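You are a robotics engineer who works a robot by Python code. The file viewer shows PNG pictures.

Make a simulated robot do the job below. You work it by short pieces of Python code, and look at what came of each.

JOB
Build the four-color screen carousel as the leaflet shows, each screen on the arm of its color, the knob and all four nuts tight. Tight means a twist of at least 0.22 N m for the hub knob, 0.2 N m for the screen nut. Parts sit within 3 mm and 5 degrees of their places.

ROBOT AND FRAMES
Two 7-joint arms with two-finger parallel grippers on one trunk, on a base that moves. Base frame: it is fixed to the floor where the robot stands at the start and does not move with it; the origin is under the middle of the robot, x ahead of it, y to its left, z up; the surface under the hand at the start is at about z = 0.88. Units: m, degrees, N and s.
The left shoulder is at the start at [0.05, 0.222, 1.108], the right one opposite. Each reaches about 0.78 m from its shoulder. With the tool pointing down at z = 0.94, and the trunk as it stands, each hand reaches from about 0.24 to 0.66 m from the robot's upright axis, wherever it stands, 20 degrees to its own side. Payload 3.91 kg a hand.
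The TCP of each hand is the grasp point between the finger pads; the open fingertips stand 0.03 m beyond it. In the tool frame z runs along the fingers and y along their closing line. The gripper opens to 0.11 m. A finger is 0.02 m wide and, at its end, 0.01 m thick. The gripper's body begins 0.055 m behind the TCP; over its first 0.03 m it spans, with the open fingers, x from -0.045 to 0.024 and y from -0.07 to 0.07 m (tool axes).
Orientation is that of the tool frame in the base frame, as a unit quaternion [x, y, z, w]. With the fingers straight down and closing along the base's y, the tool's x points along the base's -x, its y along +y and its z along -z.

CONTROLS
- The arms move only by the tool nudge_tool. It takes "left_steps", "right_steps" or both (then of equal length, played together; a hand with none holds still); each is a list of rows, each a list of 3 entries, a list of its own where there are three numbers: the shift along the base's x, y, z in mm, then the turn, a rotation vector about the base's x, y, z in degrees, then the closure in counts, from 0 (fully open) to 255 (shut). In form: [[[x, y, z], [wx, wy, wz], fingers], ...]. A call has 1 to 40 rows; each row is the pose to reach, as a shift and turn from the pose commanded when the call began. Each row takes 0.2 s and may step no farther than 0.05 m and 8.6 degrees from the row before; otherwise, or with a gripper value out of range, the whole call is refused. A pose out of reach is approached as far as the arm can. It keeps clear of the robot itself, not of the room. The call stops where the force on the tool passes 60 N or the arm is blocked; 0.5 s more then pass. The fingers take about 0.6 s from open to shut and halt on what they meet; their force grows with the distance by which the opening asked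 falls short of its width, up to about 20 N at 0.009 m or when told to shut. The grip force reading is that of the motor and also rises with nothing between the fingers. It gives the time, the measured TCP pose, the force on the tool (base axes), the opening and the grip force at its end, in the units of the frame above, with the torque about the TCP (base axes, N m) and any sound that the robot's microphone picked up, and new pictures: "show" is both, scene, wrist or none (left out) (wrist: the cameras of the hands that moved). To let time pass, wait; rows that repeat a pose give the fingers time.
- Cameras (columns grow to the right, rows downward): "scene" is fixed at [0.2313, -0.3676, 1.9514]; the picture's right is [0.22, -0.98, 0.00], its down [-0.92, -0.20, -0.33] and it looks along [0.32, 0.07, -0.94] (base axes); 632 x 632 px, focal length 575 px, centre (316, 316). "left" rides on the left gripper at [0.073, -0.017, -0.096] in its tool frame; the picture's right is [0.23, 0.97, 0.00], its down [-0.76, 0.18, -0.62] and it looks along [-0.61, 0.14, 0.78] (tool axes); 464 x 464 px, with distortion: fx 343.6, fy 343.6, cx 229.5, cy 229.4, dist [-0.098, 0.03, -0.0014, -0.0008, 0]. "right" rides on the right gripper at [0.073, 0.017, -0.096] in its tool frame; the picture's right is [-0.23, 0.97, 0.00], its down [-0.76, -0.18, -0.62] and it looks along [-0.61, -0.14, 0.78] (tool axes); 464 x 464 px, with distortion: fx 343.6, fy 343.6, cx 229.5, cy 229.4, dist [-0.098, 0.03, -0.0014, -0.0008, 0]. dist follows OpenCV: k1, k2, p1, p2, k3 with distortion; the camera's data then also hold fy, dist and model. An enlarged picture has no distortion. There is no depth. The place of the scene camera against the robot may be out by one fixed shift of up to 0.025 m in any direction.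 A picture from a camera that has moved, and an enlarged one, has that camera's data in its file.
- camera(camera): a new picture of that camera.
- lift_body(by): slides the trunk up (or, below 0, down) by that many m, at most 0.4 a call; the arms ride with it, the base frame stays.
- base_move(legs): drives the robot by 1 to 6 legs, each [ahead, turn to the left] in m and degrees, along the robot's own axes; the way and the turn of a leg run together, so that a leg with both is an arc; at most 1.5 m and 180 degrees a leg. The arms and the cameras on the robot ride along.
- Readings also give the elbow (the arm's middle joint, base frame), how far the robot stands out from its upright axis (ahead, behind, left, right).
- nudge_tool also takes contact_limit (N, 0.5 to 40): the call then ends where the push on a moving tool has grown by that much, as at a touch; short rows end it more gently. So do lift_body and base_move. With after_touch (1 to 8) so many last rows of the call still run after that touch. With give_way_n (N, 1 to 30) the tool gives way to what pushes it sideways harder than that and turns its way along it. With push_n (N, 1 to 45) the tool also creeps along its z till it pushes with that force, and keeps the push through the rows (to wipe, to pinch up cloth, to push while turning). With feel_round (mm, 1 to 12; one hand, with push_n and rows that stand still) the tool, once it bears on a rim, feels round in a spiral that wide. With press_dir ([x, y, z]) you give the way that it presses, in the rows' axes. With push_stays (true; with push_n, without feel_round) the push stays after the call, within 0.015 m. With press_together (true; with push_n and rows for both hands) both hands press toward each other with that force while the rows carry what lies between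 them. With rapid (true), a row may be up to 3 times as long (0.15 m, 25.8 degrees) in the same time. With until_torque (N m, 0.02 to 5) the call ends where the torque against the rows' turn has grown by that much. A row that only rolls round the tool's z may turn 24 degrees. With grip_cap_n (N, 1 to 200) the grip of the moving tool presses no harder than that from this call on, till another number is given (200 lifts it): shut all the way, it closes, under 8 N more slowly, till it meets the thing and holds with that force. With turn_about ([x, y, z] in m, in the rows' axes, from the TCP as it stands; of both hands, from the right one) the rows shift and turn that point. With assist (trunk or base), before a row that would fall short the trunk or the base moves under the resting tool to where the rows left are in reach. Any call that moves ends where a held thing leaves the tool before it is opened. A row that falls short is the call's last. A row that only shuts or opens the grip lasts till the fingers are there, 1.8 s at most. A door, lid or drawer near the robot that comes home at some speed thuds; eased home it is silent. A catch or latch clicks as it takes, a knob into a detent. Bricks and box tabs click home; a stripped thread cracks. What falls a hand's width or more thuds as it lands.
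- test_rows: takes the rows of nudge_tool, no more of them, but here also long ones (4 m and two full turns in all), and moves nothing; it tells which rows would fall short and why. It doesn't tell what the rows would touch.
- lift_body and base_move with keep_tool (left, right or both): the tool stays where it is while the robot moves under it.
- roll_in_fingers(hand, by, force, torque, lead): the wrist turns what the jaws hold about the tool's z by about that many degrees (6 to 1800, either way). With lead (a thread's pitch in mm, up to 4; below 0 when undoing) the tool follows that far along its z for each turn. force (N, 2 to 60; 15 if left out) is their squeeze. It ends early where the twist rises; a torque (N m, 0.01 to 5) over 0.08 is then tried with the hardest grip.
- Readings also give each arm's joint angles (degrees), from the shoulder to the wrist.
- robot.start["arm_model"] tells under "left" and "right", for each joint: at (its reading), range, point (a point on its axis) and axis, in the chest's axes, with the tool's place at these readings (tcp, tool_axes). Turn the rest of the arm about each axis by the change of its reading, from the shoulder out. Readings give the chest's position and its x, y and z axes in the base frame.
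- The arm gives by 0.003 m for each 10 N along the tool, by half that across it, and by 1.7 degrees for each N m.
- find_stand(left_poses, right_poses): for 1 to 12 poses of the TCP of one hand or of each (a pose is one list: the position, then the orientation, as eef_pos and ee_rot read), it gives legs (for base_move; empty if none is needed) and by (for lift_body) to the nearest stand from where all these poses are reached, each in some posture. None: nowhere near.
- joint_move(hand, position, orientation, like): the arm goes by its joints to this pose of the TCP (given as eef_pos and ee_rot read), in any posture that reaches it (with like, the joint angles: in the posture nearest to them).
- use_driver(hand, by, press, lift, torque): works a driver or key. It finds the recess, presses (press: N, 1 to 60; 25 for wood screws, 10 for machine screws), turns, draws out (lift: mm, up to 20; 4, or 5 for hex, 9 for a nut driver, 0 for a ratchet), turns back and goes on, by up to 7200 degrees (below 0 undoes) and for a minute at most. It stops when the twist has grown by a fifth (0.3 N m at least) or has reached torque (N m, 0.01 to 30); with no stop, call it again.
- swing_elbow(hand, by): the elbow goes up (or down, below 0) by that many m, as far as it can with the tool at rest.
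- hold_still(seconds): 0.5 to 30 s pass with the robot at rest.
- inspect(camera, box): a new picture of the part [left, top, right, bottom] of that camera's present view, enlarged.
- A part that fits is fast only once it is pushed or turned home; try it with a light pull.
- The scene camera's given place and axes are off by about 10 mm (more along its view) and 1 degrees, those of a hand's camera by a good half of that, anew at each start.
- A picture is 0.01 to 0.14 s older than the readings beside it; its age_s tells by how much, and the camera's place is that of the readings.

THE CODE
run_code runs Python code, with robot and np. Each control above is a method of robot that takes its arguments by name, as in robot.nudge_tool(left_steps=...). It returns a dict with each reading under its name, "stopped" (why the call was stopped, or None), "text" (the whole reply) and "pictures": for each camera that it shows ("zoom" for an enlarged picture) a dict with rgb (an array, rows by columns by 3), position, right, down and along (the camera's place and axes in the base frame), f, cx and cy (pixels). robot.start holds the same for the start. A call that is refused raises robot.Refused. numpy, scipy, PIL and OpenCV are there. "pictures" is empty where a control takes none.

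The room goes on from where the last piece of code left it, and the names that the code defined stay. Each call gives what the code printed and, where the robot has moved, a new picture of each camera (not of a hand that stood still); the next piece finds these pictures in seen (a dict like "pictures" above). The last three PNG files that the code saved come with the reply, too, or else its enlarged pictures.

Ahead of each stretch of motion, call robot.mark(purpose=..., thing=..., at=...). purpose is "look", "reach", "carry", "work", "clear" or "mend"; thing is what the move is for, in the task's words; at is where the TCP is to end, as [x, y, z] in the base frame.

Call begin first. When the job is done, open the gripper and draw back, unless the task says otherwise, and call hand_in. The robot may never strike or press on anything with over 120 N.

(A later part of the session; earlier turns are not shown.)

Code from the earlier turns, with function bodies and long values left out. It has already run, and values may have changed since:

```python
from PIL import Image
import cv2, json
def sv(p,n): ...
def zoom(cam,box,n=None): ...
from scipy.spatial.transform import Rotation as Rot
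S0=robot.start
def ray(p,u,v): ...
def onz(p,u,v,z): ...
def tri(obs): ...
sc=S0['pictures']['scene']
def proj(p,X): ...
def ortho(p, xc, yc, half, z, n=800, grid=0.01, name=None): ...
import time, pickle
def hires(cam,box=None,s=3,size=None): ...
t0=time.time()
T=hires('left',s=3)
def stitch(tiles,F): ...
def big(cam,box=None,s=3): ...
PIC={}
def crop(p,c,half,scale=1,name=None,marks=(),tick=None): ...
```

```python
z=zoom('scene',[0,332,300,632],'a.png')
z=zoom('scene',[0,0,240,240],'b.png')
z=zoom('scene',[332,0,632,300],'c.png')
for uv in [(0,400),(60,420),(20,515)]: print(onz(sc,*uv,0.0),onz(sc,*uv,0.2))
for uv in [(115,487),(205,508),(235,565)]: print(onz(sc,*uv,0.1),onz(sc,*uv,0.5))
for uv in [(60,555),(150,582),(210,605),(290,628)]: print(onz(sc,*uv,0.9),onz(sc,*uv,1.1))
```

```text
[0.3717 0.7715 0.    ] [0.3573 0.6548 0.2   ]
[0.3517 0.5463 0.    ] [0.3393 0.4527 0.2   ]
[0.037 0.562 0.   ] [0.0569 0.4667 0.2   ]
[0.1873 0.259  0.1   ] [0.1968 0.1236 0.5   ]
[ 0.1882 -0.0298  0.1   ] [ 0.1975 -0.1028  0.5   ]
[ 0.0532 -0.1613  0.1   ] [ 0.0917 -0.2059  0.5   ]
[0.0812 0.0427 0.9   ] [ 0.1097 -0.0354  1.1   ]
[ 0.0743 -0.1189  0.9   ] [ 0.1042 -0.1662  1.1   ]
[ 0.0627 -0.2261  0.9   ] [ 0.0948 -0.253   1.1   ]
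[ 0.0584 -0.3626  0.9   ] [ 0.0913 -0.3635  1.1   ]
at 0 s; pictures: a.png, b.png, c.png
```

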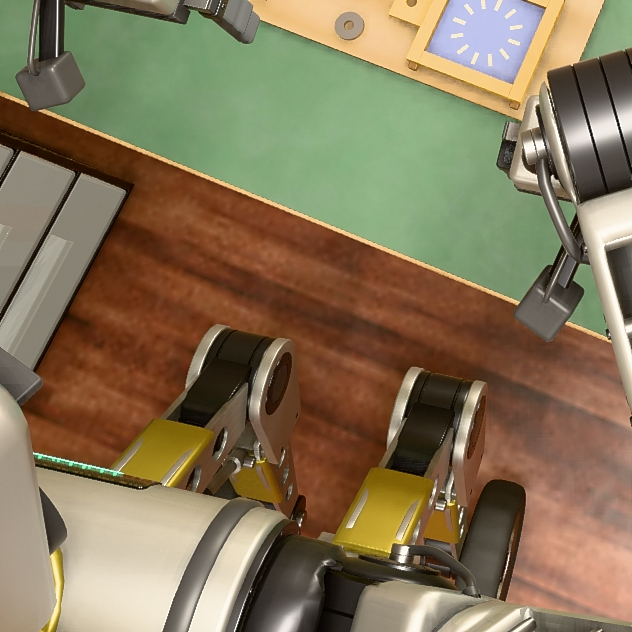

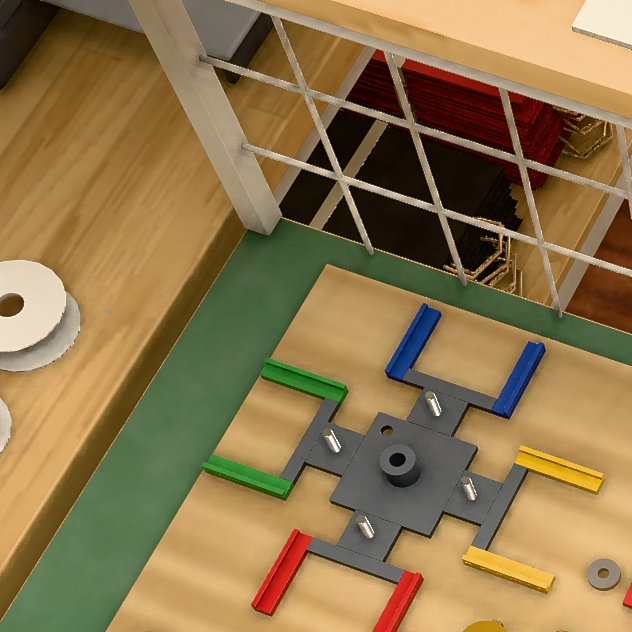

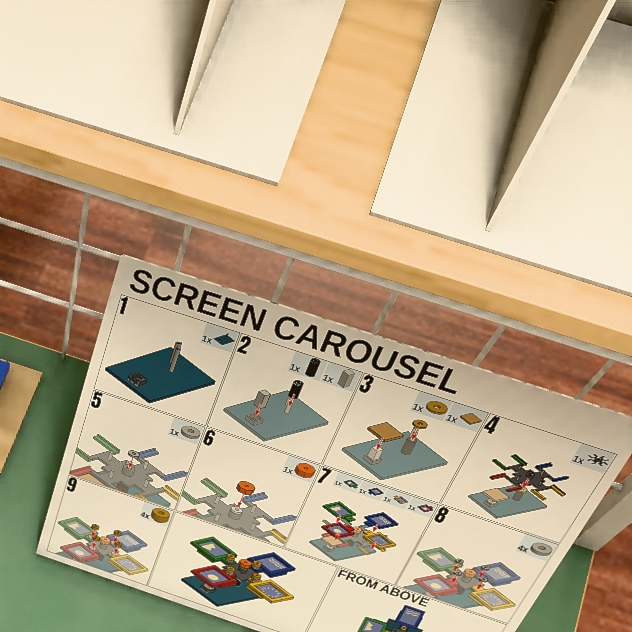

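```python
def onplane(p,u,v,P0,n):
    o,d=ray(p,u,v); return o+d*((np.array(P0)-o)@n)/(d@n)
nb=np.array([np.cos(np.radians(-8.3)),np.sin(np.radians(-8.3)),0])
P0=onz(sc,177,108,0.88);print(P0)
for uv in [(141,97),(130,68),(118,36),(105,7),(367,162),(370,118),(372,97),(332,60),(600,160)]: print(uv,onplane(sc,*uv,P0,nb))
AM=S0['arm_model']
def fk(hand,q,all_=False):
    m=AM[hand]; R=np.eye(3);t=np.zeros(3);pts=[];axs=[]
    for i in range(7):
        a=np.array(m['axis'][i]);a=a/np.linalg.norm(a);p=np.array(m['point'][i])
        pts.append(R@p+t);axs.append(R@a)
        Ri=Rot.from_rotvec(a*np.radians(q[i]-m['at'][i])).as_matrix()
        t=t+R@(p-Ri@p);R=R@Ri
    tcp=R@np.array(m['tcp'])+t; Rt=R@np.array(m['tool_axes']).T
    return (tcp,Rt,np.array(pts),np.array(axs)) if all_ else (tcp,Rt)
from scipy.optimize import least_squares
def Rdown(yaw): return Rot.from_euler('z',yaw,degrees=True)*Rot.from_quat([0,1,0,0])
def ik(hand,P,Rm,q0,w=0.002):
    rg=np.array(AM[hand]['range']);mid=rg.mean(1);hw=(rg[:,1]-rg[:,0])/2
    def f(q):
        p,R=fk(hand,q)
        return np.r_[(p-P)*10,Rot.from_matrix(R@Rm.T).as_rotvec()*2,w*((q-mid)/hw)**3*10]
    r=least_squares(f,np.clip(q0,rg[:,0]+1,rg[:,1]-1),bounds=(rg[:,0],rg[:,1]))
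    return r.x,np.linalg.norm(r.fun[:6])/10
def tochest(P,yaw,st):
    ax,ay,h,cz=st; Rh=Rot.from_euler('z',h,degrees=True)
    return Rh.inv().apply(np.array(P)-[ax,ay,cz]),Rdown(yaw-h).as_matrix()
targets=dict(sleeve=(0.555,0.18,0.95),post=(0.535,0.13,0.95),platen=(0.555,0.05,0.92),brass=(0.685,0.005,0.915),hub=(0.82,0.115,0.93),hubup=(0.80,0.10,1.05),knob=(0.57,0.275,0.915),n1=(0.625,0.255,0.915),w3=(0.765,-0.065,0.915),w5=(0.475,-0.02,0.915),blue=(0.87,-0.19,0.92),yellow=(0.5,-0.15,0.92),axle=(0.465,-0.47,1.0),axleup=(0.465,-0.47,1.06),sock=(0.333,-0.463,0.96),ysc=(0.46,-0.60,0.99),bsc=(0.6,-0.47,0.99))
for hand,st in [('right',(0.14,0.045,35,1.108)),('right',(0.14,0.045,35,1.2)),('left',(0.13,-0.25,-35,1.15))]:
    print(hand,st)
    for n,P in targets.items():
        q,e=ik(hand,*tochest(P,0 if hand=='right' else 0,st),np.array(AM[hand]['at']))
        el=fk(hand,q,True)[2][3]
        print('  ',n,np.round(q),round(e,4),el+[0,0,st[3]])
```

```text
[1.0201 0.1296 0.88  ]
(141, 97) [1.0333 0.2201 0.8777]
(130, 68) [1.0329 0.2173 0.9685]
(118, 36) [1.0325 0.2143 1.056 ]
(105, 7) [1.0329 0.2169 1.1241]
(367, 162) [ 0.9547 -0.3187  0.9056]
(370, 118) [ 0.9556 -0.3125  1.0453]
(372, 97) [ 0.9558 -0.311   1.1024]
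(332, 60) [ 0.9672 -0.233   1.1618]
(600, 160) [ 0.897  -0.7145  1.1185]
right (0.14, 0.045, 35, 1.108)
   sleeve [-62. 147.  61. 107. -70.  72. -80.] 0.0001 [ 0.283  -0.3696  1.2219]
   post [-52. 142.  52. 119. -69.  67. -78.] 0.0 [ 0.2492 -0.3951  1.2473]
   platen [-43. 129.  35. 128. -76.  62. -85.] 0.0 [ 0.1963 -0.4454  1.2412]
   brass [ -44.  126.   27.  104.  -69.   64. -115.] 0.0 [ 0.1874 -0.4591  1.2262]
   hub [ -66.  147.   40.   59.  -53.   68. -134.] 0.0224 [ 0.2906 -0.3735  1.1984]
   hubup [ -64.  147.   60.   49.  -64.   93. -134.] 0.0001 [ 0.2868 -0.3698  1.2135]
   knob [-66. 147.  61. 103. -74.  59. -82.] 0.0687 [ 0.2907 -0.3697  1.2045]
   n1 [-66. 147.  58.  95. -71.  61. -91.] 0.0549 [ 0.2908 -0.3701  1.2035]
   w3 [ -45.  122.   22.   85.  -63.   67. -137.] 0.0 [ 0.1812 -0.4693  1.2114]
   w5 [-32. 118.  25. 144. -79.  67. -81.] 0.0222 [ 0.1432 -0.4815  1.2222]
   blue [ -66.  124.   31.   41.  -51.   76. -172.] 0.0032 [ 0.2158 -0.464   1.163 ]
   yellow [ -51.   59.   63.  144.  -92.  111. -118.] 0.0168 [-0.0535 -0.4854  1.0133]
   axle [  94.  147.  -74.  109.  -91.  111. -172.] 0.0575 [-0.189  -0.4004  1.099 ]
   axleup [  88.  146.  -63.  105.  -84.  115. -172.] 0.0573 [-0.1866 -0.4031  1.125 ]
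   sock [  89.  147.  -85.  107.  -92.  115. -172.] 0.134 [-0.1887 -0.401   1.1151]
   ysc [  63.  147.  -90.   95.  -90.   71. -172.] 0.1173 [-0.1618 -0.4011  1.2181]
   bsc [  82.  128.  -76.   91.  -90.   97. -172.] 0.0446 [-0.1166 -0.468   1.1365]
right (0.14, 0.045, 35, 1.2)
   sleeve [-66. 147.  50. 111. -79.  55. -78.] 0.0202 [ 0.2908 -0.3716  1.2931]
   post [-64. 145.  46. 118. -83.  56. -72.] 0.0 [ 0.2825 -0.3811  1.2984]
   platen [-58. 135.  30. 125. -90.  49. -77.] 0.0 [ 0.2423 -0.4273  1.2995]
   brass [ -57.  130.   24.  101.  -72.   49. -113.] 0.0 [ 0.2263 -0.445   1.2909]
   hub [ -66.  147.   27.   70.  -48.   48. -133.] 0.0503 [ 0.2897 -0.3768  1.2872]
   hubup [ -66.  147.   45.   56.  -55.   77. -134.] 0.0001 [ 0.2907 -0.3727  1.2917]
   knob [-66. 147.  47. 107. -79.  42. -81.] 0.0997 [ 0.2908 -0.372   1.2924]
   n1 [-66. 147.  44. 100. -74.  43. -90.] 0.0861 [ 0.2908 -0.3726  1.2916]
   w3 [ -60.  126.   20.   82.  -60.   52. -138.] 0.0 [ 0.216  -0.4582  1.2756]
   w5 [ -53.  125.   19.  144. -110.   51.  -62.] 0.0061 [ 0.2032 -0.4614  1.2911]
   blue [ -66.  127.    9.   53.  -35.   54. -172.] 0.0243 [ 0.2232 -0.4586  1.2556]
   yellow [  20.  115.  -62.  144. -108.   48. -102.] 0.0027 [ 0.0203 -0.499   1.307 ]
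   axle [  65.  147.  -97.  112.  -87.   67. -172.] 0.0524 [-0.1675 -0.401   1.2987]
   axleup [  91.  147.  -80.  109.  -93.  104. -172.] 0.0581 [-0.1889 -0.4008  1.1993]
   sock [ -29.  118. -118.  112. -105.  -54. -142.] 0.0 [ 0.1025 -0.4931  1.3133]
   ysc [  51.  142. -109.   98.  -90.   39. -172.] 0.0995 [-0.1259 -0.4212  1.3359]
   bsc [  78.  128.  -92.   93.  -90.   77. -172.] 0.0398 [-0.114  -0.4691  1.2339]
left (0.13, -0.25, -35, 1.15)
   sleeve [  84.  135.  -91.  108.  -88.   84. -172.] 0.0003 [-0.1442  0.4477  1.1697]
   post [  68.  137.  -87.  120.  -81.   71. -163.] 0.0 [-0.1395  0.4384  1.2297]
   platen [  53.  126.  -80.  127.  -85.   61. -144.] 0.0 [-0.0761  0.4736  1.2494]
   brass [  21.  105.  -43.  101.  -80.   67. -144.] 0.0 [0.0413 0.5135 1.2134]
   hub [  83.   81.  -88.   51.  -90.   83. -172.] 0.0179 [0.1138 0.5135 1.1426]
   hubup [ 131.   81. -122.   54.  -91.  100. -172.] 0.0069 [0.1064 0.513  1.1852]
   knob [  75.  130.  -97.   95.  -90.   70. -172.] 0.0429 [-0.1206  0.4631  1.1928]
   n1 [  79.  121.  -96.   87.  -90.   74. -172.] 0.0354 [-0.0846  0.4874  1.1732]
   w3 [  77.   79.  -83.   81.  -92.   84. -142.] 0.0 [0.127  0.51   1.1347]
   w5 [  46.  127.  -78.  144.  -91.   56. -126.] 0.0157 [-0.0661  0.4712  1.2661]
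   blue [  86.   38.  -90.   25.  -89.   86. -158.] 0.0001 [0.2966 0.389  1.1314]
   yellow [ 56.  89. -68. 144. -98.  84. -90.] 0.005 [0.0723 0.5196 1.1443]
   axle [ 107.   17. -102.   99.  -75.   81.  -66.] 0.0 [0.3293 0.2887 1.2307]
   axleup [ 115.   16. -101.   96.  -66.   84.  -69.] 0.0 [0.3148 0.2868 1.2711]
   sock [ 103.    3. -101.  110.  -81.   76.  -40.] 0.0 [0.3412 0.2184 1.2146]
   ysc [ 99.  -9. -99.  59. -77.  86. -79.] 0.0 [0.338  0.1584 1.194 ]
   bsc [ 102.   21. -102.   78.  -78.   85.  -90.] 0.0 [0.3293 0.3124 1.2031]
at 0 s; pictures: none, as the robot has not moved
```

```python
def pose(P,yaw): return [float(v) for v in P]+[float(v) for v in Rdown(yaw).as_quat()]
def endstand(legs,st=(0.0,0.0,0.0)):
    x,y,h=st
    for a,t in legs:
        tr=np.radians(t);hr=np.radians(h)
        c=a*(np.sinc(tr/2/np.pi)); x+=c*np.cos(hr+tr/2);y+=c*np.sin(hr+tr/2);h+=t
    return np.round([x,y,h],3)
def fs(hand,names,yaws):
    ps=[pose(targets[n],y) for n,y in zip(names,yaws)]
    try: r=robot.find_stand(**{hand+'_poses':ps})
    except robot.Refused as e:
        try: r=robot.find_stand(**{hand+'_poses':[[p[:3],p[3:]] for p in ps]})
        except robot.Refused as e2: print(e,e2);return
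    print(hand,names,r['text'], endstand(r['legs']) if r.get('legs') is not None else None)
fs('left',['hub'],[90])
fs('right',['hub'],[90])
fs('left',['hub','axle'],[90,90])
fs('right',['hub','axle'],[90,90])
fs('left',['hub','axle','sock','knob','blue','ysc','w5','yellow'],[90]*8)
fs('right',['hub','axle','sock','knob','blue','ysc','w5','yellow'],[90]*8)
```

```text
left ['hub'] legs: None
by: None None
right ['hub'] legs: None
by: None None
left ['hub', 'axle'] legs: None
by: None None
right ['hub', 'axle'] legs: None
by: None None
left ['hub', 'axle', 'sock', 'knob', 'blue', 'ysc', 'w5', 'yellow'] legs: None
by: None None
right ['hub', 'axle', 'sock', 'knob', 'blue', 'ysc', 'w5', 'yellow'] legs: None
by: None None
at 0 s; pictures: scene
```

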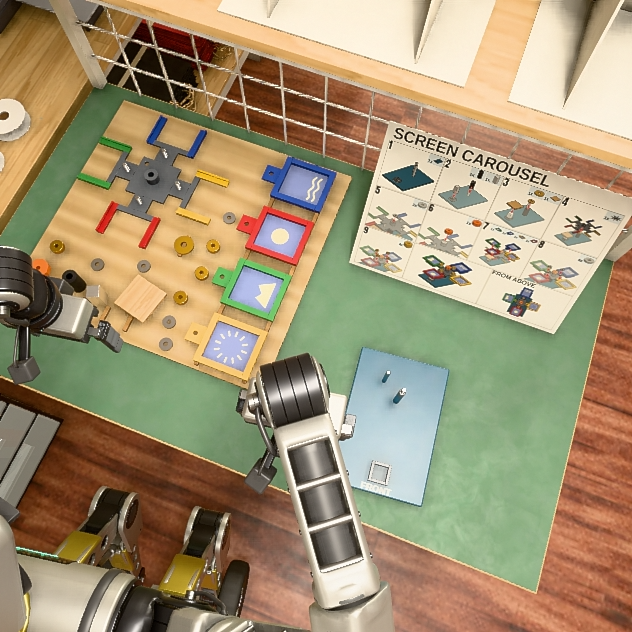

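```python
def fsq(hand,ps,lab=''):
    r=robot.find_stand(**{hand+'_poses':ps})
    print(hand,lab,r['legs'],r['by'], endstand(r['legs']) if r.get('legs') is not None else None)
    return r
def tpose(P,yaw,tilt,az=0):
    # lean: fingers point outward (towards az) by tilt
    ax=np.array([np.sin(np.radians(az)),-np.cos(np.radians(az)),0])
    R=Rot.from_rotvec(ax*np.radians(tilt))*Rdown(yaw)
    return [float(v) for v in P]+[float(v) for v in R.as_quat()]
t0=time.time()
for x in [0.62,0.68,0.72,0.76,0.79]:
    fsq('left',[pose((x,0.115,0.93),90)],x)
for t in [10,20,30,45]:
    fsq('left',[tpose((0.82,0.115,0.93),180,t)],t)
print(time.time()-t0)
```

```text
left 0.62 [[0.0, -30.0]] 0.0 [  0.   0. -30.]
left 0.68 [[0.0, -60.0]] 0.0 [  0.   0. -60.]
left 0.72 [[0.0, -60.0]] 0.0 [  0.   0. -60.]
left 0.76 [[0.0, -60.0]] 0.0 [  0.   0. -60.]
left 0.79 None None None
left 10 None None None
left 20 [[0.0, -60.0]] 0.0 [  0.   0. -60.]
left 30 [[0.0, -60.0]] 0.0 [  0.   0. -60.]
left 45 [[0.0, -60.0]] 0.0 [  0.   0. -60.]
3.4236114025115967
at 0 s; pictures: scene
```

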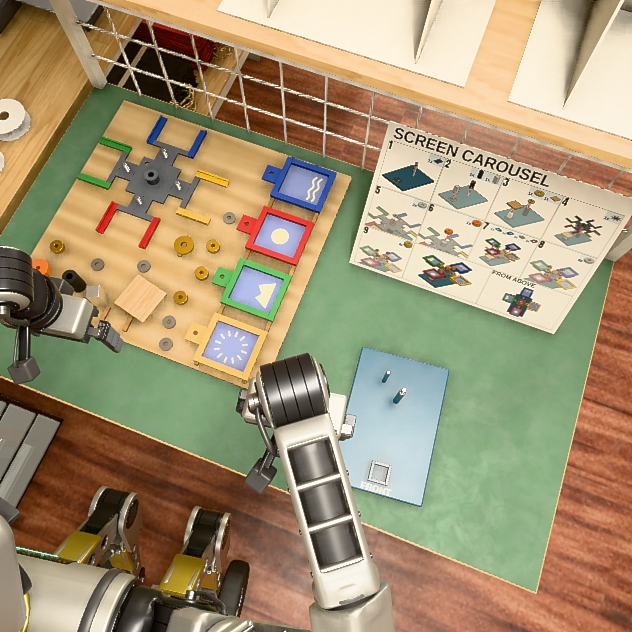

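```python
from scipy import ndimage as ndi
def opix(xc,yc,half,n,z):
    return lambda c,r: np.array([xc+half-r*2*half/(n-1),yc+half-c*2*half/(n-1),z])
def samp(p,X):
    uv=proj(p,X).astype(np.float32)
    return cv2.remap(p['rgb'],uv[...,0],uv[...,1],cv2.INTER_CUBIC,borderMode=cv2.BORDER_REPLICATE).astype(np.float32)
def circ(p,X,r,win=0.0015,arc=None,fixr=False,sign=0,it=4,sig=0.00012):
    # horizontal circle near X of radius r; returns centre (at z of X), radius, inlier share, rms
    c=np.array(X[:2],float);z=X[2]
    th=np.radians(np.linspace(0,360,120,endpoint=False) if arc is None else np.concatenate([np.arange(a,b,3.) for a,b in arc]))
    for k in range(it):
        w=win*(1 if k==0 else 0.6 if k==1 else 0.35); w=max(w,0.0005)
        st=0.00004;ds=np.arange(-w-4*sig,w+4*sig,st)
        rr=r+ds
        P=np.stack([c[0]+np.cos(th)[:,None]*rr,c[1]+np.sin(th)[:,None]*rr,np.full((len(th),len(rr)),z)],-1)
        I=samp(p,P);I=ndi.gaussian_filter1d(I,0.7,axis=0,mode='wrap' if arc is None else 'nearest')
        G=ndi.gaussian_filter1d(I,sig/st,axis=1,order=1,mode='nearest')
        g=np.linalg.norm(G,axis=2) if sign==0 else sign*G.mean(2)
        g[:,np.abs(ds)>w]=0
        j=g.argmax(1);gm=g.max(1);E=P[np.arange(len(th)),j,:2]
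        ok=gm>0.25*np.median(gm)
        E=E[ok]
        f=(lambda a:(np.linalg.norm(E-a[:2],axis=1)-(r if fixr else a[2])))
        s=least_squares(f,np.r_[c,r],loss='cauchy',f_scale=0.00012,x_scale=1e-3)
        c=s.x[:2];r=r if fixr else s.x[2]
    res=np.abs(s.fun);inl=res<0.00025
    return np.r_[c,z],r,inl.sum()/len(th),float(np.sqrt(np.mean(res[inl]**2))) if inl.any() else 9
def tile(p,X,half,n=200,circles=(),lab='',pts=()):
    im=ortho(p,X[0],X[1],half,X[2],n=n,grid=None)
    k=(n-1)/(2*half)
    for C,r in circles:
        for a in np.radians(np.arange(0,360,15)):
            cv2.circle(im,(int(round((X[1]+half-C[1]-r*np.sin(a))*k*16)),int(round((X[0]+half-C[0]-r*np.cos(a))*k*16))),12,(255,0,255),-1,cv2.LINE_AA,4)
    for C in pts: cv2.circle(im,(int(round((X[1]+half-C[1])*k*16)),int(round((X[0]+half-C[0])*k*16))),20,(255,0,0),-1,cv2.LINE_AA,4)
    cv2.putText(im,lab,(3,12),0,0.42,(255,255,255),2);cv2.putText(im,lab,(3,12),0,0.42,(0,0,0),1)
    return im
def sheet(ims,name,cols=6):
    h,w=ims[0].shape[:2];rows=(len(ims)+cols-1)//cols;cols=min(cols,len(ims))
    S=np.zeros((rows*h,cols*w,3),np.uint8)
    for i,im in enumerate(ims): S[i//cols*h:(i//cols+1)*h,i%cols*w:(i%cols+1)*w]=im
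    Image.fromarray(S).save(name)
oT=opix(0.72,0.03,0.3,1200,0.888);oR=opix(0.55,-0.3,0.3,1200,0.888)
OBS={}
init={'S0':(oT,dict(w1=(318,819,4.5),w2=(505,785,4.5),w3=(784,497,4.5),w4=(676,992,4.5),w5=(691,1081,4.5),n1=(127,776,4.5),n2=(753,636,4.5),n3=(741,763,4.5),n4=(689,883,4.5),brass=(635,658,6.5),tred=(862,509,5),tgreen=(826,763,5),tyellow=(790,1013,5),tblue=(903,251,5),sleeve=(227,893,7),dot=(1012,536,18),boss=(400,368,6.7),idx=(366,319,5.3),knob=(90,885,4.5))),
'L0':(oT,dict(w1=(348,829,4.5),w2=(529,798,4.5),w3=(803,523,4.5),w4=(695,1000,4.5),w5=(709,1087,4.5),n1=(159,777,4.5),n2=(783,644,4.5),n3=(771,768,4.5),n4=(718,886,4.5),brass=(664,668,6.5),tred=(890,524,5),tgreen=(853,771,5),tyellow=(815,1018,5),sleeve=(260,867,7.5))),
'R0':(oR,dict(w3=(154,144,4.5),tred=(227,145,5),tyellow=(142,654,5),dot=(379,181,18),axle=(1058,653,4.5),pin=(953,616,4)))}
ims=[]
for k,(o,d) in init.items():
    for n,(c,r_,rad) in d.items():
        C,rr,fr,rms=circ(PIC[k],o(c,r_),rad/1000,win=0.001)
        OBS[(k,n)]=proj(PIC[k],C)
        ims.append(tile(PIC[k],C,max(0.016,rr*1.2),170,[(C,rr)],'%s %s %.1f %.2f'%(k,n,rr*1000,fr)))
sheet(ims,'a.png',8)
```

```text
at 0 s; pictures: a.png
```

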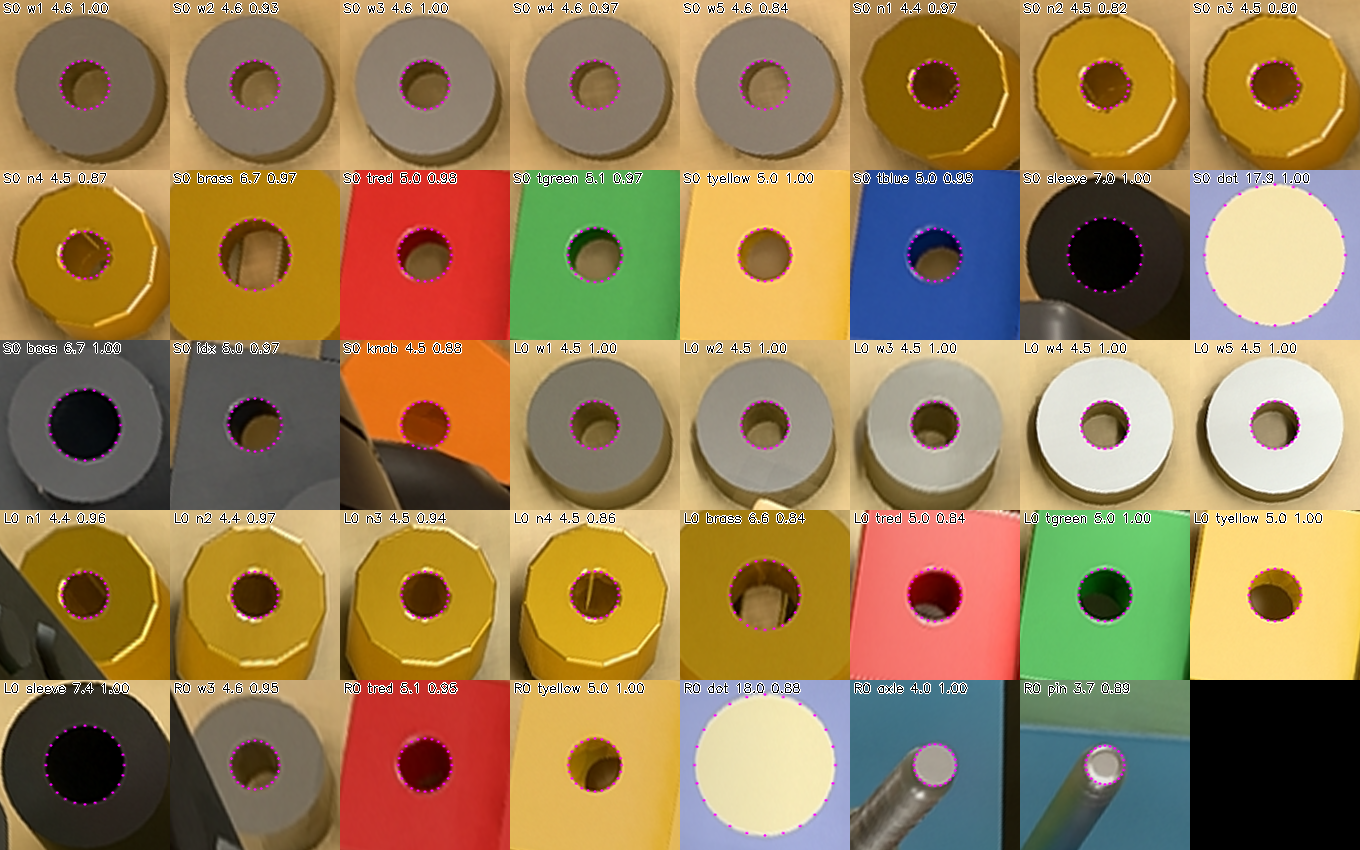

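```python
a=ortho(PIC['S0'],0.43,-0.47,0.15,0.888,n=700,grid=0.05);b=ortho(PIC['R0'],0.43,-0.47,0.15,0.888,n=700,grid=0.05)
sheet([a,b],'a.png')
a=ortho(PIC['S0'],0.55,0.11,0.12,0.888,n=700,grid=0.05);b=ortho(PIC['L0'],0.55,0.11,0.12,0.888,n=700,grid=0.05)
sheet([a,b],'b.png')
a=ortho(PIC['S0'],0.335,-0.467,0.03,0.888,n=600,grid=0.01);b=ortho(PIC['R0'],0.33,-0.47,0.03,0.888,n=600,grid=0.01)
sheet([a,b],'c.png')
```

```text
at 0 s; pictures: a.png, b.png, c.png
```

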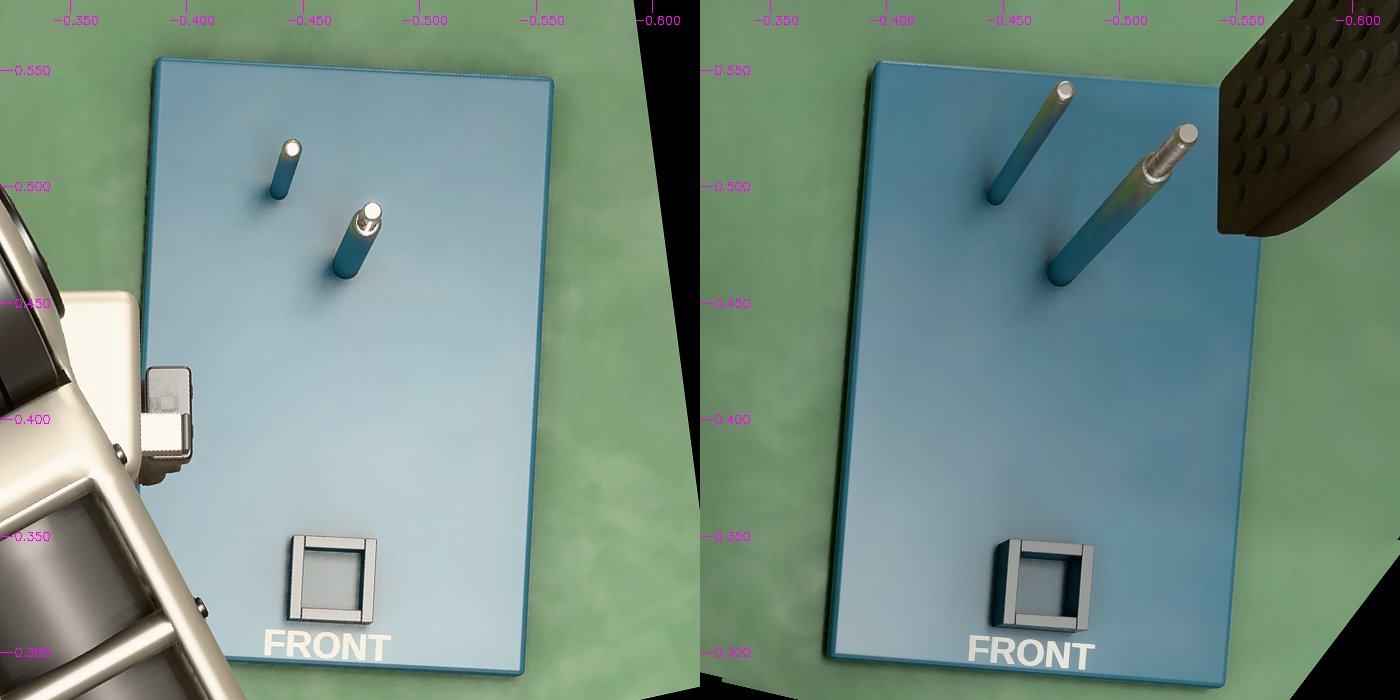

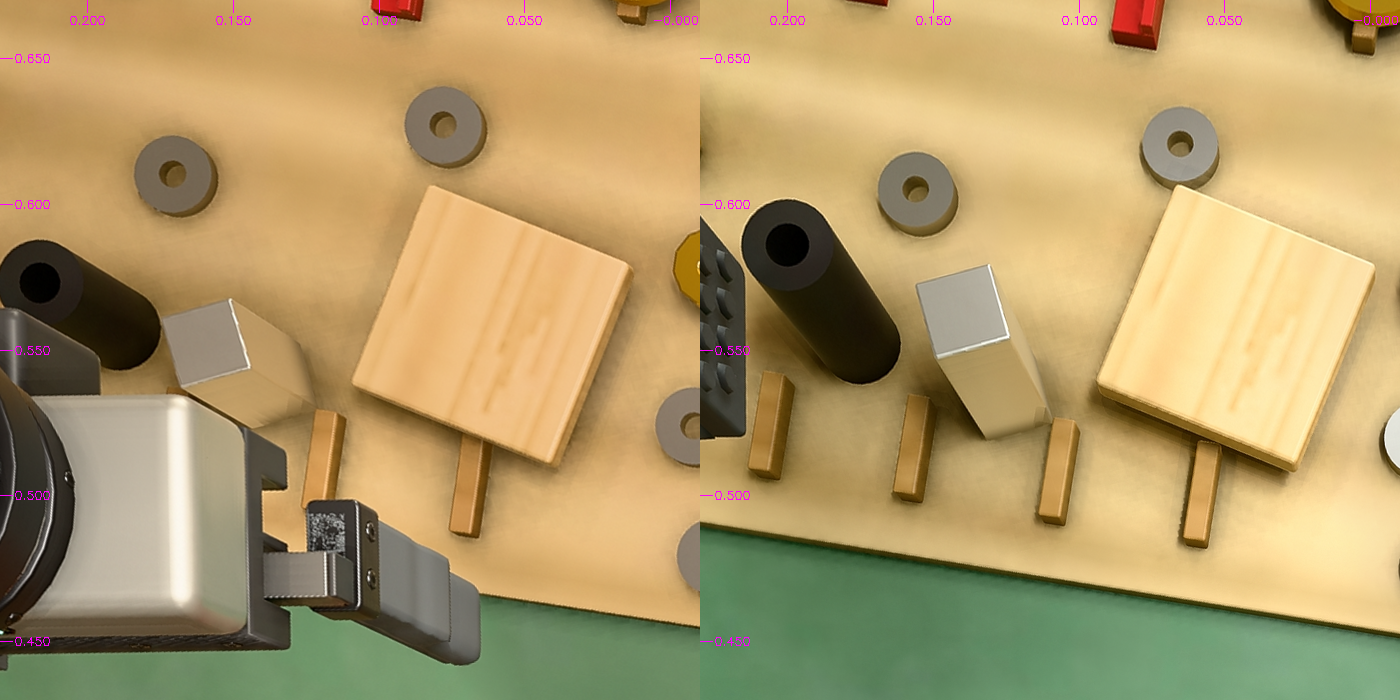

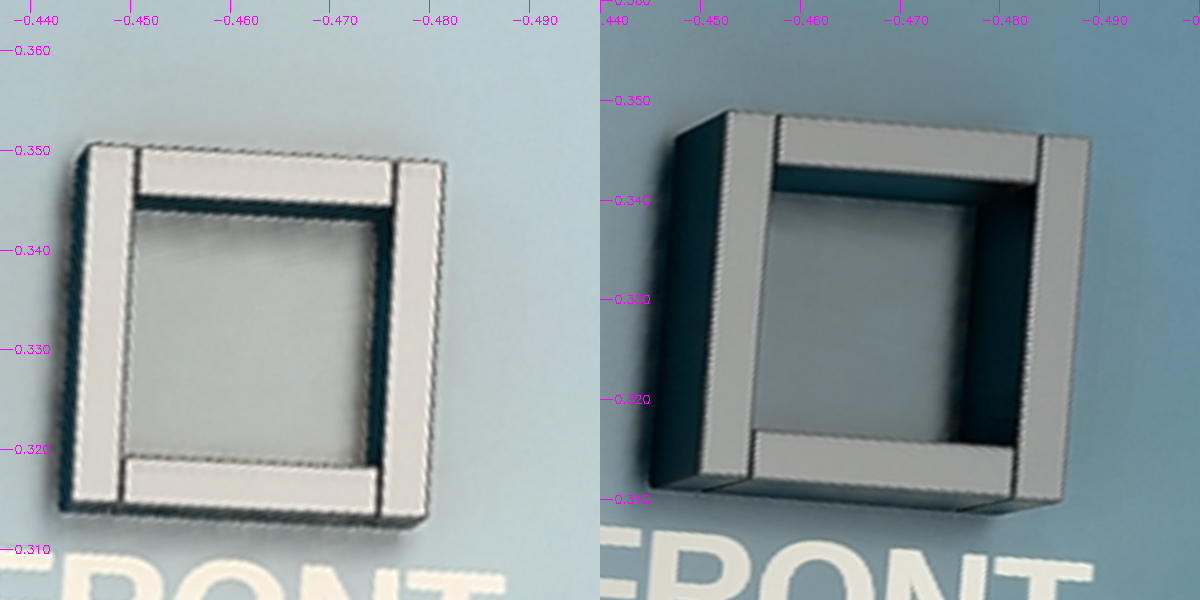

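```python
def addo(k,o,d,dx=0):
    for n,(c,r_) in d.items(): OBS[(k,n)]=proj(PIC[k],o(c-dx,r_)); SIG[(k,n)]=1.5
SIG={}
oB=opix(0.43,-0.47,0.15,700,0.888);oP=opix(0.55,0.11,0.12,700,0.888)
addo('S0',oB,dict(b1=(158,58),b3=(523,674),axfoot=(345,265),pinfoot=(279,191)))
addo('R0',oB,dict(b1=(876,62),b3=(1225,686),b4=(831,656),axfoot=(1061,273),pinfoot=(996,196)),700)
addo('S0',oB,dict(b2=(554,79)))
addo('S0',opix(0.335,-0.467,0.03,600,0.888),dict(s1=(136,194),s2=(393,206),s3=(380,467),s4=(125,455)))
addo('R0',opix(0.33,-0.47,0.03,600,0.888),dict(s1=(776,164),s2=(1038,184),s3=(1017,448),s4=(755,429)),600)
addo('S0',oP,dict(p1=(162,318),p2=(232,299),p3=(249,366),p4=(180,387),q1=(429,184),q2=(632,264),q3=(553,462),q4=(351,383),st1=(451,532),st2=(474,535)))
addo('L0',oP,dict(p1=(916,284),p2=(990,264),p3=(1009,338),p4=(936,358),q1=(1176,184),q2=(1376,262),q3=(1297,459),q4=(1098,381),st1=(1186,537),st2=(1208,540)),700)
for n,(c,r_,rad) in dict(axle=(372,211,3.7),pin=(292,148,3.3)).items():
    C,rr,fr,rms=circ(PIC['S0'],oB(c,r_),rad/1000,win=0.0008);OBS[('S0',n)]=proj(PIC['S0'],C);print(n,C,rr,fr)
# camera model: nominal pose from the picture, corrected by a fixed shift and turn in the camera's own axes
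CAL={c:np.zeros(6) for c in('scene','left','right')}
def cal(p,c=None):
    c=CAL[p['cam']] if c is None else c
    R=np.stack([p['right'],p['down'],p['along']],1); U,_,Vt=np.linalg.svd(R);R=U@Vt
    q=dict(p);q['position']=np.array(p['position'])+R@c[:3];R2=R@Rot.from_rotvec(c[3:6]).as_matrix()
    q['right'],q['down'],q['along']=R2.T
    return q
PTS={}
SAMEZ=[['w1','w2','w3','w4','w5'],['n1','n2','n3','n4'],['tred','tgreen','tyellow','tblue'],['s1','s2','s3','s4'],['p1','p2','p3','p4'],['q1','q2','q3','q4'],['b1','b2','b3','b4','axfoot','pinfoot']]
SAMEXY=[['axle','axfoot'],['pin','pinfoot']]
def ba(posesig=(0.0003,0.0007),extra=None,verbose=True):
    names=sorted({n for k,n in OBS}); pics=sorted({k for k,n in OBS}); cams=list(CAL)
    hp=[k for k in pics if PIC[k]['cam']!='scene']
    for n in names:
        if n not in PTS:
            ob=[(cal(PIC[k]),*OBS[(k,m)]) for k,m in OBS if m==n]
            PTS[n]=tri(ob)[0] if len(ob)>1 else onz(*ob[0],0.895)
    ix={n:i for i,n in enumerate(names)}
    by={k:[n for kk,n in OBS if kk==k] for k in pics}
    def un(x):
        return {c:x[6*i:6*i+6] for i,c in enumerate(cams)},{k:x[18+6*i:24+6*i] for i,k in enumerate(hp)},x[18+6*len(hp):].reshape(-1,3)
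    def f(x,det=False):
        C,D,P=un(x);r=[];dd={}
        for k in pics:
            q=cal(PIC[k],C[PIC[k]['cam']]+D.get(k,0))
            e=proj(q,P[[ix[n] for n in by[k]]])-np.array([OBS[(k,n)] for n in by[k]])
            dd[k]=e
            r.append((e/np.array([SIG.get((k,n),0.5) for n in by[k]])[:,None]).ravel())
        if det: return dd
        for c in cams: r.append(C[c]/(np.r_[0.01,0.01,0.015,[0.015]*3] if c=='scene' else np.r_[[0.004]*3,[0.007]*3]))
        for k in hp: r.append(D[k]/np.r_[[posesig[0]]*3,[posesig[1]]*3])
        for g in SAMEZ:
            g=[ix[n] for n in g if n in ix]
            if len(g)>1:r.append((P[g,2]-P[g,2].mean())/0.0001)
        for g in SAMEXY:
            if g[0] in ix and g[1] in ix:r.append((P[ix[g[0]],:2]-P[ix[g[1]],:2])/0.0002)
        r.append((P[:,2]-0.9)/0.3)
        if extra: r.append(np.array(extra({n:P[i] for n,i in ix.items()},C)))
        return np.concatenate(r)
    x0=np.r_[np.concatenate([CAL[c] for c in cams]),np.zeros(6*len(hp)),np.concatenate([PTS[n] for n in names])]
    s=least_squares(f,x0,x_scale=1e-3,loss='soft_l1',f_scale=2.5)
    C,D,P=un(s.x)
    for c in cams: CAL[c]=C[c].copy()
    for k in hp: PIC[k]['d']=D[k].copy()
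    for n in names: PTS[n]=P[ix[n]].copy()
    cov=np.linalg.pinv(s.jac.T@s.jac);sd=np.sqrt(np.diag(cov))
    if verbose:
        for i,c in enumerate(cams): print(c,np.round(CAL[c][:3]*1000,2),np.round(np.degrees(CAL[c][3:]),3),'sd',np.round(sd[6*i:6*i+3]*1000,2),np.round(np.degrees(sd[6*i+3:6*i+6]),3))
        dd=f(s.x,True)
        for k in pics:
            e=np.linalg.norm(dd[k],axis=1);print(k,len(e),'med %.2f'%np.median(e),'max %.1f'%e.max(),by[k][e.argmax()],*( [np.round(D[k][:3]*1000,2),np.round(np.degrees(D[k][3:]),3)] if k in D else []))
    return {n:sd[18+6*len(hp)+3*i:][:3] for n,i in ix.items()}
sd=ba()
for n in PTS: print(n,PTS[n],sd[n])
```

```text
axle [ 0.4896 -0.4797  0.888 ] 0.003445349870965319 1.0
pin [ 0.5162 -0.4454  0.888 ] 0.0028036240383026976 0.7916666666666666
scene [-5.8  -2.17 10.38] [-0.418  0.655  0.752] sd [4.5  4.24 9.63] [0.186 0.188 0.28 ]
left [ 1.85  0.91 -1.51] [-0.477 -0.576  0.151] sd [3.59 2.92 3.09] [0.155 0.213 0.236]
right [-2.68 -0.06  1.52] [ 0.399  0.401 -0.477] sd [3.53 2.89 2.91] [0.129 0.23  0.255]
L0 24 med 0.15 max 1.6 q2 [ 0.01  0.01 -0.01] [-0.004 -0.005  0.001]
R0 15 med 0.16 max 1.5 b1 [-0.01 -0.    0.01] [ 0.004  0.004 -0.004]
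S0 40 med 0.17 max 2.2 q2
axfoot [ 0.4599 -0.4725  0.8903] [0.004  0.0055 0.0068]
axle [ 0.4599 -0.4725  0.988 ] [0.004  0.0055 0.0055]
b1 [ 0.5485 -0.3937  0.8903] [0.0048 0.0048 0.0068]
b2 [ 0.5376 -0.562   0.8903] [0.005  0.0068 0.0068]
b3 [ 0.2855 -0.5448  0.8903] [0.0035 0.0064 0.0068]
b4 [ 0.2965 -0.3772  0.8903] [0.0031 0.0044 0.0068]
boss [0.8254 0.1057 0.9   ] [0.1699 0.1343 0.3   ]
brass [ 0.6842 -0.005   0.8977] [0.0063 0.0042 0.0065]
dot [ 0.7432 -0.1893  0.8942] [0.0071 0.0038 0.0065]
idx [0.8495 0.122  0.9   ] [0.1768 0.139  0.3   ]
knob [0.5762 0.2609 0.9   ] [0.0982 0.179  0.3   ]
n1 [0.6287 0.2418 0.9007] [0.006  0.0067 0.0064]
n2 [ 0.693  -0.0635  0.9007] [0.0064 0.0039 0.0064]
n3 [ 0.6315 -0.0565  0.9007] [0.0056 0.0037 0.0064]
n4 [ 0.5735 -0.0301  0.9007] [0.0049 0.0038 0.0064]
p1 [0.5487 0.1375 0.9337] [0.0049 0.0053 0.0061]
p2 [0.5546 0.1149 0.9337] [0.0049 0.0051 0.0061]
p3 [0.5323 0.1094 0.9337] [0.0047 0.005  0.0061]
p4 [0.5261 0.1317 0.9337] [0.0046 0.0052 0.0061]
pin [ 0.4916 -0.4444  0.9601] [0.0043 0.0052 0.0058]
pinfoot [ 0.4916 -0.4444  0.8903] [0.0043 0.0052 0.0068]
q1 [0.6008 0.0624 0.9049] [0.0054 0.0046 0.0064]
q2 [ 0.5739 -0.004   0.9049] [0.005  0.004  0.0064]
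q3 [0.5084 0.023  0.9049] [0.0043 0.0041 0.0064]
q4 [0.5351 0.0889 0.9049] [0.0047 0.0048 0.0064]
s1 [ 0.3395 -0.4517  0.9049] [0.0033 0.0053 0.007 ]
s2 [ 0.3378 -0.4768  0.9049] [0.0034 0.0056 0.007 ]
s3 [ 0.3125 -0.4751  0.9049] [0.0033 0.0056 0.007 ]
s4 [ 0.3141 -0.4501  0.9049] [0.0033 0.0052 0.007 ]
sleeve [0.5602 0.1761 0.9349] [0.005  0.0058 0.0061]
st1 [0.4877 0.0615 0.894 ] [0.0042 0.0045 0.0069]
st2 [0.4868 0.0541 0.8935] [0.0042 0.0044 0.0069]
tblue [ 0.8805 -0.1396  0.8985] [0.0089 0.0042 0.0065]
tgreen [ 0.6319 -0.0978  0.8985] [0.0056 0.0036 0.0065]
tred [ 0.755  -0.1172  0.8985] [0.0072 0.0039 0.0065]
tyellow [ 0.5097 -0.0776  0.8985] [0.0042 0.0034 0.0065]
w1 [0.6109 0.1547 0.8898] [0.0056 0.0056 0.0066]
w2 [0.6262 0.0634 0.8898] [0.0057 0.0047 0.0066]
w3 [ 0.7656 -0.0768  0.8898] [0.0074 0.004  0.0066]
w4 [ 0.5235 -0.0193  0.8898] [0.0044 0.0038 0.0066]
w5 [ 0.4792 -0.0257  0.8898] [0.004  0.0037 0.0066]
at 0 s; pictures: none, as the robot has not moved
```

```python
targets=dict(sleeve=(0.56,0.176,0.945),sleeveup=(0.56,0.176,1.04),post=(0.54,0.123,0.945),platen=(0.555,0.043,0.925),brass=(0.684,-0.005,0.92),hub=(0.81,0.095,0.93),hubup=(0.80,0.09,1.02),knob=(0.575,0.26,0.918),n1=(0.629,0.242,0.918),w1=(0.611,0.155,0.915),w3=(0.766,-0.077,0.915),w4=(0.523,-0.02,0.915),w5=(0.479,-0.026,0.915),w5up=(0.479,-0.026,1.03),blue=(0.83,-0.21,0.92),yellow=(0.5,-0.15,0.92),axle=(0.46,-0.472,1.0),axleup=(0.46,-0.472,1.06),sock=(0.326,-0.463,0.96),ysc=(0.455,-0.58,0.99),bsc=(0.58,-0.48,0.99))
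rgL=np.array(AM['left']['range'])
def standof(nd,y,h,cz):
    xe=0.308+0.1453*y-0.005
    return (round(xe-nd/0.9895,3),y,h,cz)
def evalst(st,verbose=True):
    out=[]
    Sx,Sy=np.array(st[:2])+Rot.from_euler('z',st[2],degrees=True).apply([0.05,0.222,0])[:2]
    for n,P in targets.items():
        rad=np.degrees(np.arctan2(P[1]-Sy,P[0]-Sx));c=rad-40
        q,e=ik('left',*tochest(P,c-180,st),np.array([90,60,-90,80,-80,85,0.]))
        m=np.minimum(q-rgL[:,0],rgL[:,1]-q)[:6]
        out.append((n,round(np.hypot(P[0]-Sx,P[1]-Sy),3),round(rad-st[2]),np.round(q),round(e,4),round(m.min())))
    print(st,'S',round(Sx,3),round(Sy,3),'bad',[(o[0],o[4],o[5]) for o in out if o[5]<6 or o[4]>0.001])
    if verbose:
        for o in out: print('   ',*o)
for nd,y,h,cz in [(0.2,-0.17,-50,1.13),(0.2,-0.22,-50,1.13),(0.19,-0.17,-40,1.13),(0.2,-0.12,-60,1.13),(0.2,-0.17,-50,1.2),(0.25,-0.22,-35,1.15)]:
    evalst(standof(nd,y,h,cz),verbose=(y==-0.17 and h==-50 and cz==1.13))
```

```text
(0.076, -0.17, -50, 1.13) S 0.278 -0.066 bad [('sleeve', np.float64(0.0), 3), ('sleeveup', np.float64(0.0), 2), ('post', np.float64(0.0), 1), ('w5', np.float64(0.0096), 0), ('w5up', np.float64(0.0001), 1), ('yellow', np.float64(0.0), 4)]
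    sleeve 0.371 91 [  5. 144. -91. 109.  -8.  35. -33.] 0.0 3
    sleeveup 0.371 91 [ 74. 145. -72. 106. -75.  95.  14.] 0.0 2
    post 0.323 86 [ 60. 146. -87. 121. -75.  66.  19.] 0.0 1
    platen 0.297 71 [ 57. 134. -82. 127. -81.  64.  24.] 0.0 13
    brass 0.41 58 [ 28. 114. -54.  99. -71.  64.   7.] 0.0 33
    hub 0.556 67 [ 56.  89. -57.  46. -89.  89. -17.] 0.0 26
    hubup 0.545 67 [  86.   89.  -64.   49. -104.  106.  -16.] 0.0 9
    knob 0.441 98 [ -14.  129. -100.   90.   30.   45.  -61.] 0.0 18
    n1 0.467 91 [  2. 128. -92.  82.  -0.  45. -40.] 0.0 19
    w1 0.399 84 [ 39. 133. -86. 102. -59.  52.   3.] 0.0 14
    w3 0.488 49 [ 70.  85. -73.  75. -91.  87.  -2.] 0.0 28
    w4 0.249 61 [ 54. 128. -77. 137. -87.  63.  31.] 0.0 7
    w5 0.205 61 [ 55. 131. -79. 144. -87.  63.  35.] 0.0096 0
    w5up 0.205 61 [ 74. 134. -57. 143. -66.  93.  34.] 0.0001 1
    blue 0.57 35 [ 88.  52. -92.  35. -87.  87. -22.] 0.0 28
    yellow 0.237 29 [ 10. 110. -24. 140. -87.  66.  33.] 0.0 4
    axle 0.445 -16 [ 107.   26. -103.   88.  -74.   85.    3.] 0.0 30
    axleup 0.445 -16 [ 116.   25. -104.   84.  -67.   89.    0.] 0.0 26
    sock 0.4 -33 [ 104.   16. -102.  102.  -78.   79.   10.] 0.0 36
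    ysc 0.544 -21 [ 100.    4. -101.   51.  -76.   89.  -15.] 0.0 26
    bsc 0.513 -4 [ 102.   27. -103.   65.  -77.   88.   -8.] 0.0 27
(0.069, -0.22, -50, 1.13) S 0.271 -0.116 bad [('sleeveup', np.float64(0.0), 1), ('post', np.float64(0.0), 2), ('w5', np.float64(0.0001), 2), ('w5up', np.float64(0.0001), 5), ('yellow', np.float64(0.0), 3)]
(0.086, -0.17, -40, 1.13) S 0.267 -0.032 bad [('w5', np.float64(0.0043), 0), ('w5up', np.float64(0.0), 2), ('blue', np.float64(0.0027), 7), ('ysc', np.float64(0.0002), 4)]
(0.083, -0.12, -60, 1.13) S 0.3 -0.052 bad [('sleeveup', np.float64(0.0244), 0), ('post', np.float64(0.0362), 0), ('platen', np.float64(0.0001), 2), ('w4', np.float64(0.0001), 1), ('w5', np.float64(0.0269), 0), ('w5up', np.float64(0.0134), 0), ('yellow', np.float64(0.0), 1)]
(0.076, -0.17, -50, 1.2) S 0.278 -0.066 bad [('sleeveup', np.float64(0.0), 1), ('w5', np.float64(0.0001), 1), ('w5up', np.float64(0.01), 0)]
(0.018, -0.22, -35, 1.15) S 0.186 -0.067 bad [('hub', np.float64(0.0422), 6), ('hubup', np.float64(0.0356), 6), ('blue', np.float64(0.0537), 6)]
at 0 s; pictures: none, as the robot has not moved
```

```python
def emu(st,seq,hand='left'):
    p0=np.array(S0[hand+'_eef_pos']);R0_=Rot.from_quat(S0[hand+'_ee_rot'])
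    rows=[]
    for P,c in seq:
        p,Rm=tochest(P,c-180,st);p=p+[0,0,1.108]
        rows.append([list(map(float,(p-p0)*1000)),list(map(float,np.degrees((Rot.from_matrix(Rm)*R0_.inv()).as_rotvec()))),0])
    return robot.test_rows(**{hand+'_steps':rows})['text']
T_=targets
up=lambda n,z=1.06:(T_[n][0],T_[n][1],z)
st=(0.085,-0.215,-42,1.108)
print(np.array(st[:2])+Rot.from_euler('z',st[2],degrees=True).apply([0.05,0.222,0])[:2])
for n,c,tg in [('sleeve',-100,'axle'),('post',-75,'sock'),('hub',-90,'axle'),('knob',-100,'axle'),('w5',-100,'axle'),('blue',-90,'bsc')]:
    print(n,emu(st,[((0.48,-0.2,1.1),-150),(up(n,1.04),c),(T_[n],c),(up(n,1.04),c),((0.52,-0.2,1.06),c),(up(tg),c),(T_[tg],c)]))
```

```text
[ 0.2707 -0.0835]
sleeve left hand would fall short: row 2, 3, 4, 5 (row 2: joint 6 at its end (1 is at the shoulder); short by 0.323 m and 42.0 degrees; another posture of the arm reaches the last pose; with assist the robot looks for a place from which the rows are in reach)
post left hand would fall short: row 2, 3, 4, 5 (row 2: joint 1, 6 at its end (1 is at the shoulder); short by 0.266 m and 59.0 degrees; another posture of the arm reaches the last pose; with assist the robot looks for a place from which the rows are in reach)
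hub left hand would fall short: row 2, 3, 4, 5 (row 2: joint 1, 6 at its end (1 is at the shoulder); short by 0.327 m and 44.0 degrees; another posture of the arm reaches the last pose; with assist the robot looks for a place from which the rows are in reach)
knob left hand would fall short: row 2, 3, 4, 5 (row 2: joint 6 at its end (1 is at the shoulder); short by 0.409 m and 43.0 degrees; another posture of the arm reaches the last pose; with assist the robot looks for a place from which the rows are in reach)
w5 left hand would fall short: row 2, 3, 4, 5 (row 2: joint 1, 6 at its end (1 is at the shoulder); short by 0.11 m and 30.0 degrees; another posture of the arm reaches the last pose; with assist the robot looks for a place from which the rows are in reach)
blue every row is in reach
at 0 s; pictures: scene
```

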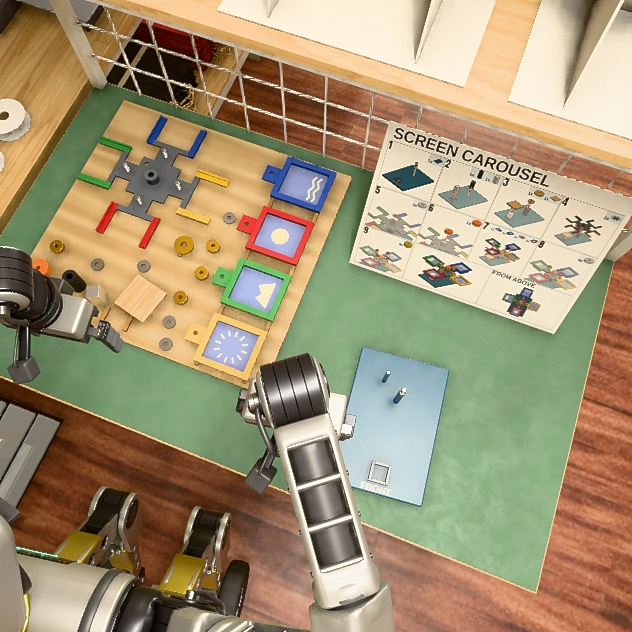

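```python
import re
def trows(hand,seq):
    p0=np.array(S0[hand+'_eef_pos']);R0_=Rot.from_quat(S0[hand+'_ee_rot'])
    rows=[[list(map(float,(np.array(p)-p0)*1000)),list(map(float,np.degrees((Rdown(c-180)*R0_.inv()).as_rotvec()))),0] for p,c in seq]
    return robot.test_rows(**{hand+'_steps':rows})['text']
def sweep(hand,d,z,angs):
    S=np.array([0.05,0.222 if hand=='left' else -0.222])
    sg=1 if hand=='left' else -1
    off=np.degrees(np.arccos(d/0.587))
    seq=[((S[0]+d*np.cos(np.radians(a)),S[1]+d*np.sin(np.radians(a)),z),(a-off-60) if hand=='left' else (a+off+60)) for a in angs]
    t=trows(hand,seq)
    m=re.search(r'row ([\d, to]+) \((.*?);',t)
    if not m: return 'all' if 'every' in t else t
    k=[int(v) for v in re.findall(r'\d+',m.group(1))]
    return [angs[i-1] for i in k][:3],m.group(2)[:50]
t0=time.time()
for z in [0.82,0.92,1.02]:
    for d in [0.25,0.35,0.45,0.55]:
        print('left',z,d,sweep('left',d,z,list(range(-10,111,10))))
print(time.time()-t0)
```

```text
left 0.82 0.25 all
left 0.82 0.35 all
left 0.82 0.45 ([110], 'row 13: joint 7 at its end (1 is at the shoulder)')
left 0.82 0.55 ([90], 'row 11: joint 7 at its end (1 is at the shoulder)')
left 0.92 0.25 ([90, 100, 110], 'row 11: joint 2 at its end (1 is at the shoulder)')
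left 0.92 0.35 ([100, 110], 'row 12: joint 2 at its end (1 is at the shoulder)')
left 0.92 0.45 ([110], 'row 13: joint 2, 7 at its end (1 is at the shoulde')
left 0.92 0.55 ([90], 'row 11: joint 7 at its end (1 is at the shoulder)')
left 1.02 0.25 ([90, 100, 110], 'row 11: joint 2, 6 at its end (1 is at the shoulde')
left 1.02 0.35 ([100, 110], 'row 12: joint 2, 6 at its end (1 is at the shoulde')
left 1.02 0.45 ([110], 'row 13: joint 7 at its end (1 is at the shoulder)')
left 1.02 0.55 ([90], 'row 11: joint 7 at its end (1 is at the shoulder)')
5.915172338485718
at 0 s; pictures: scene
```

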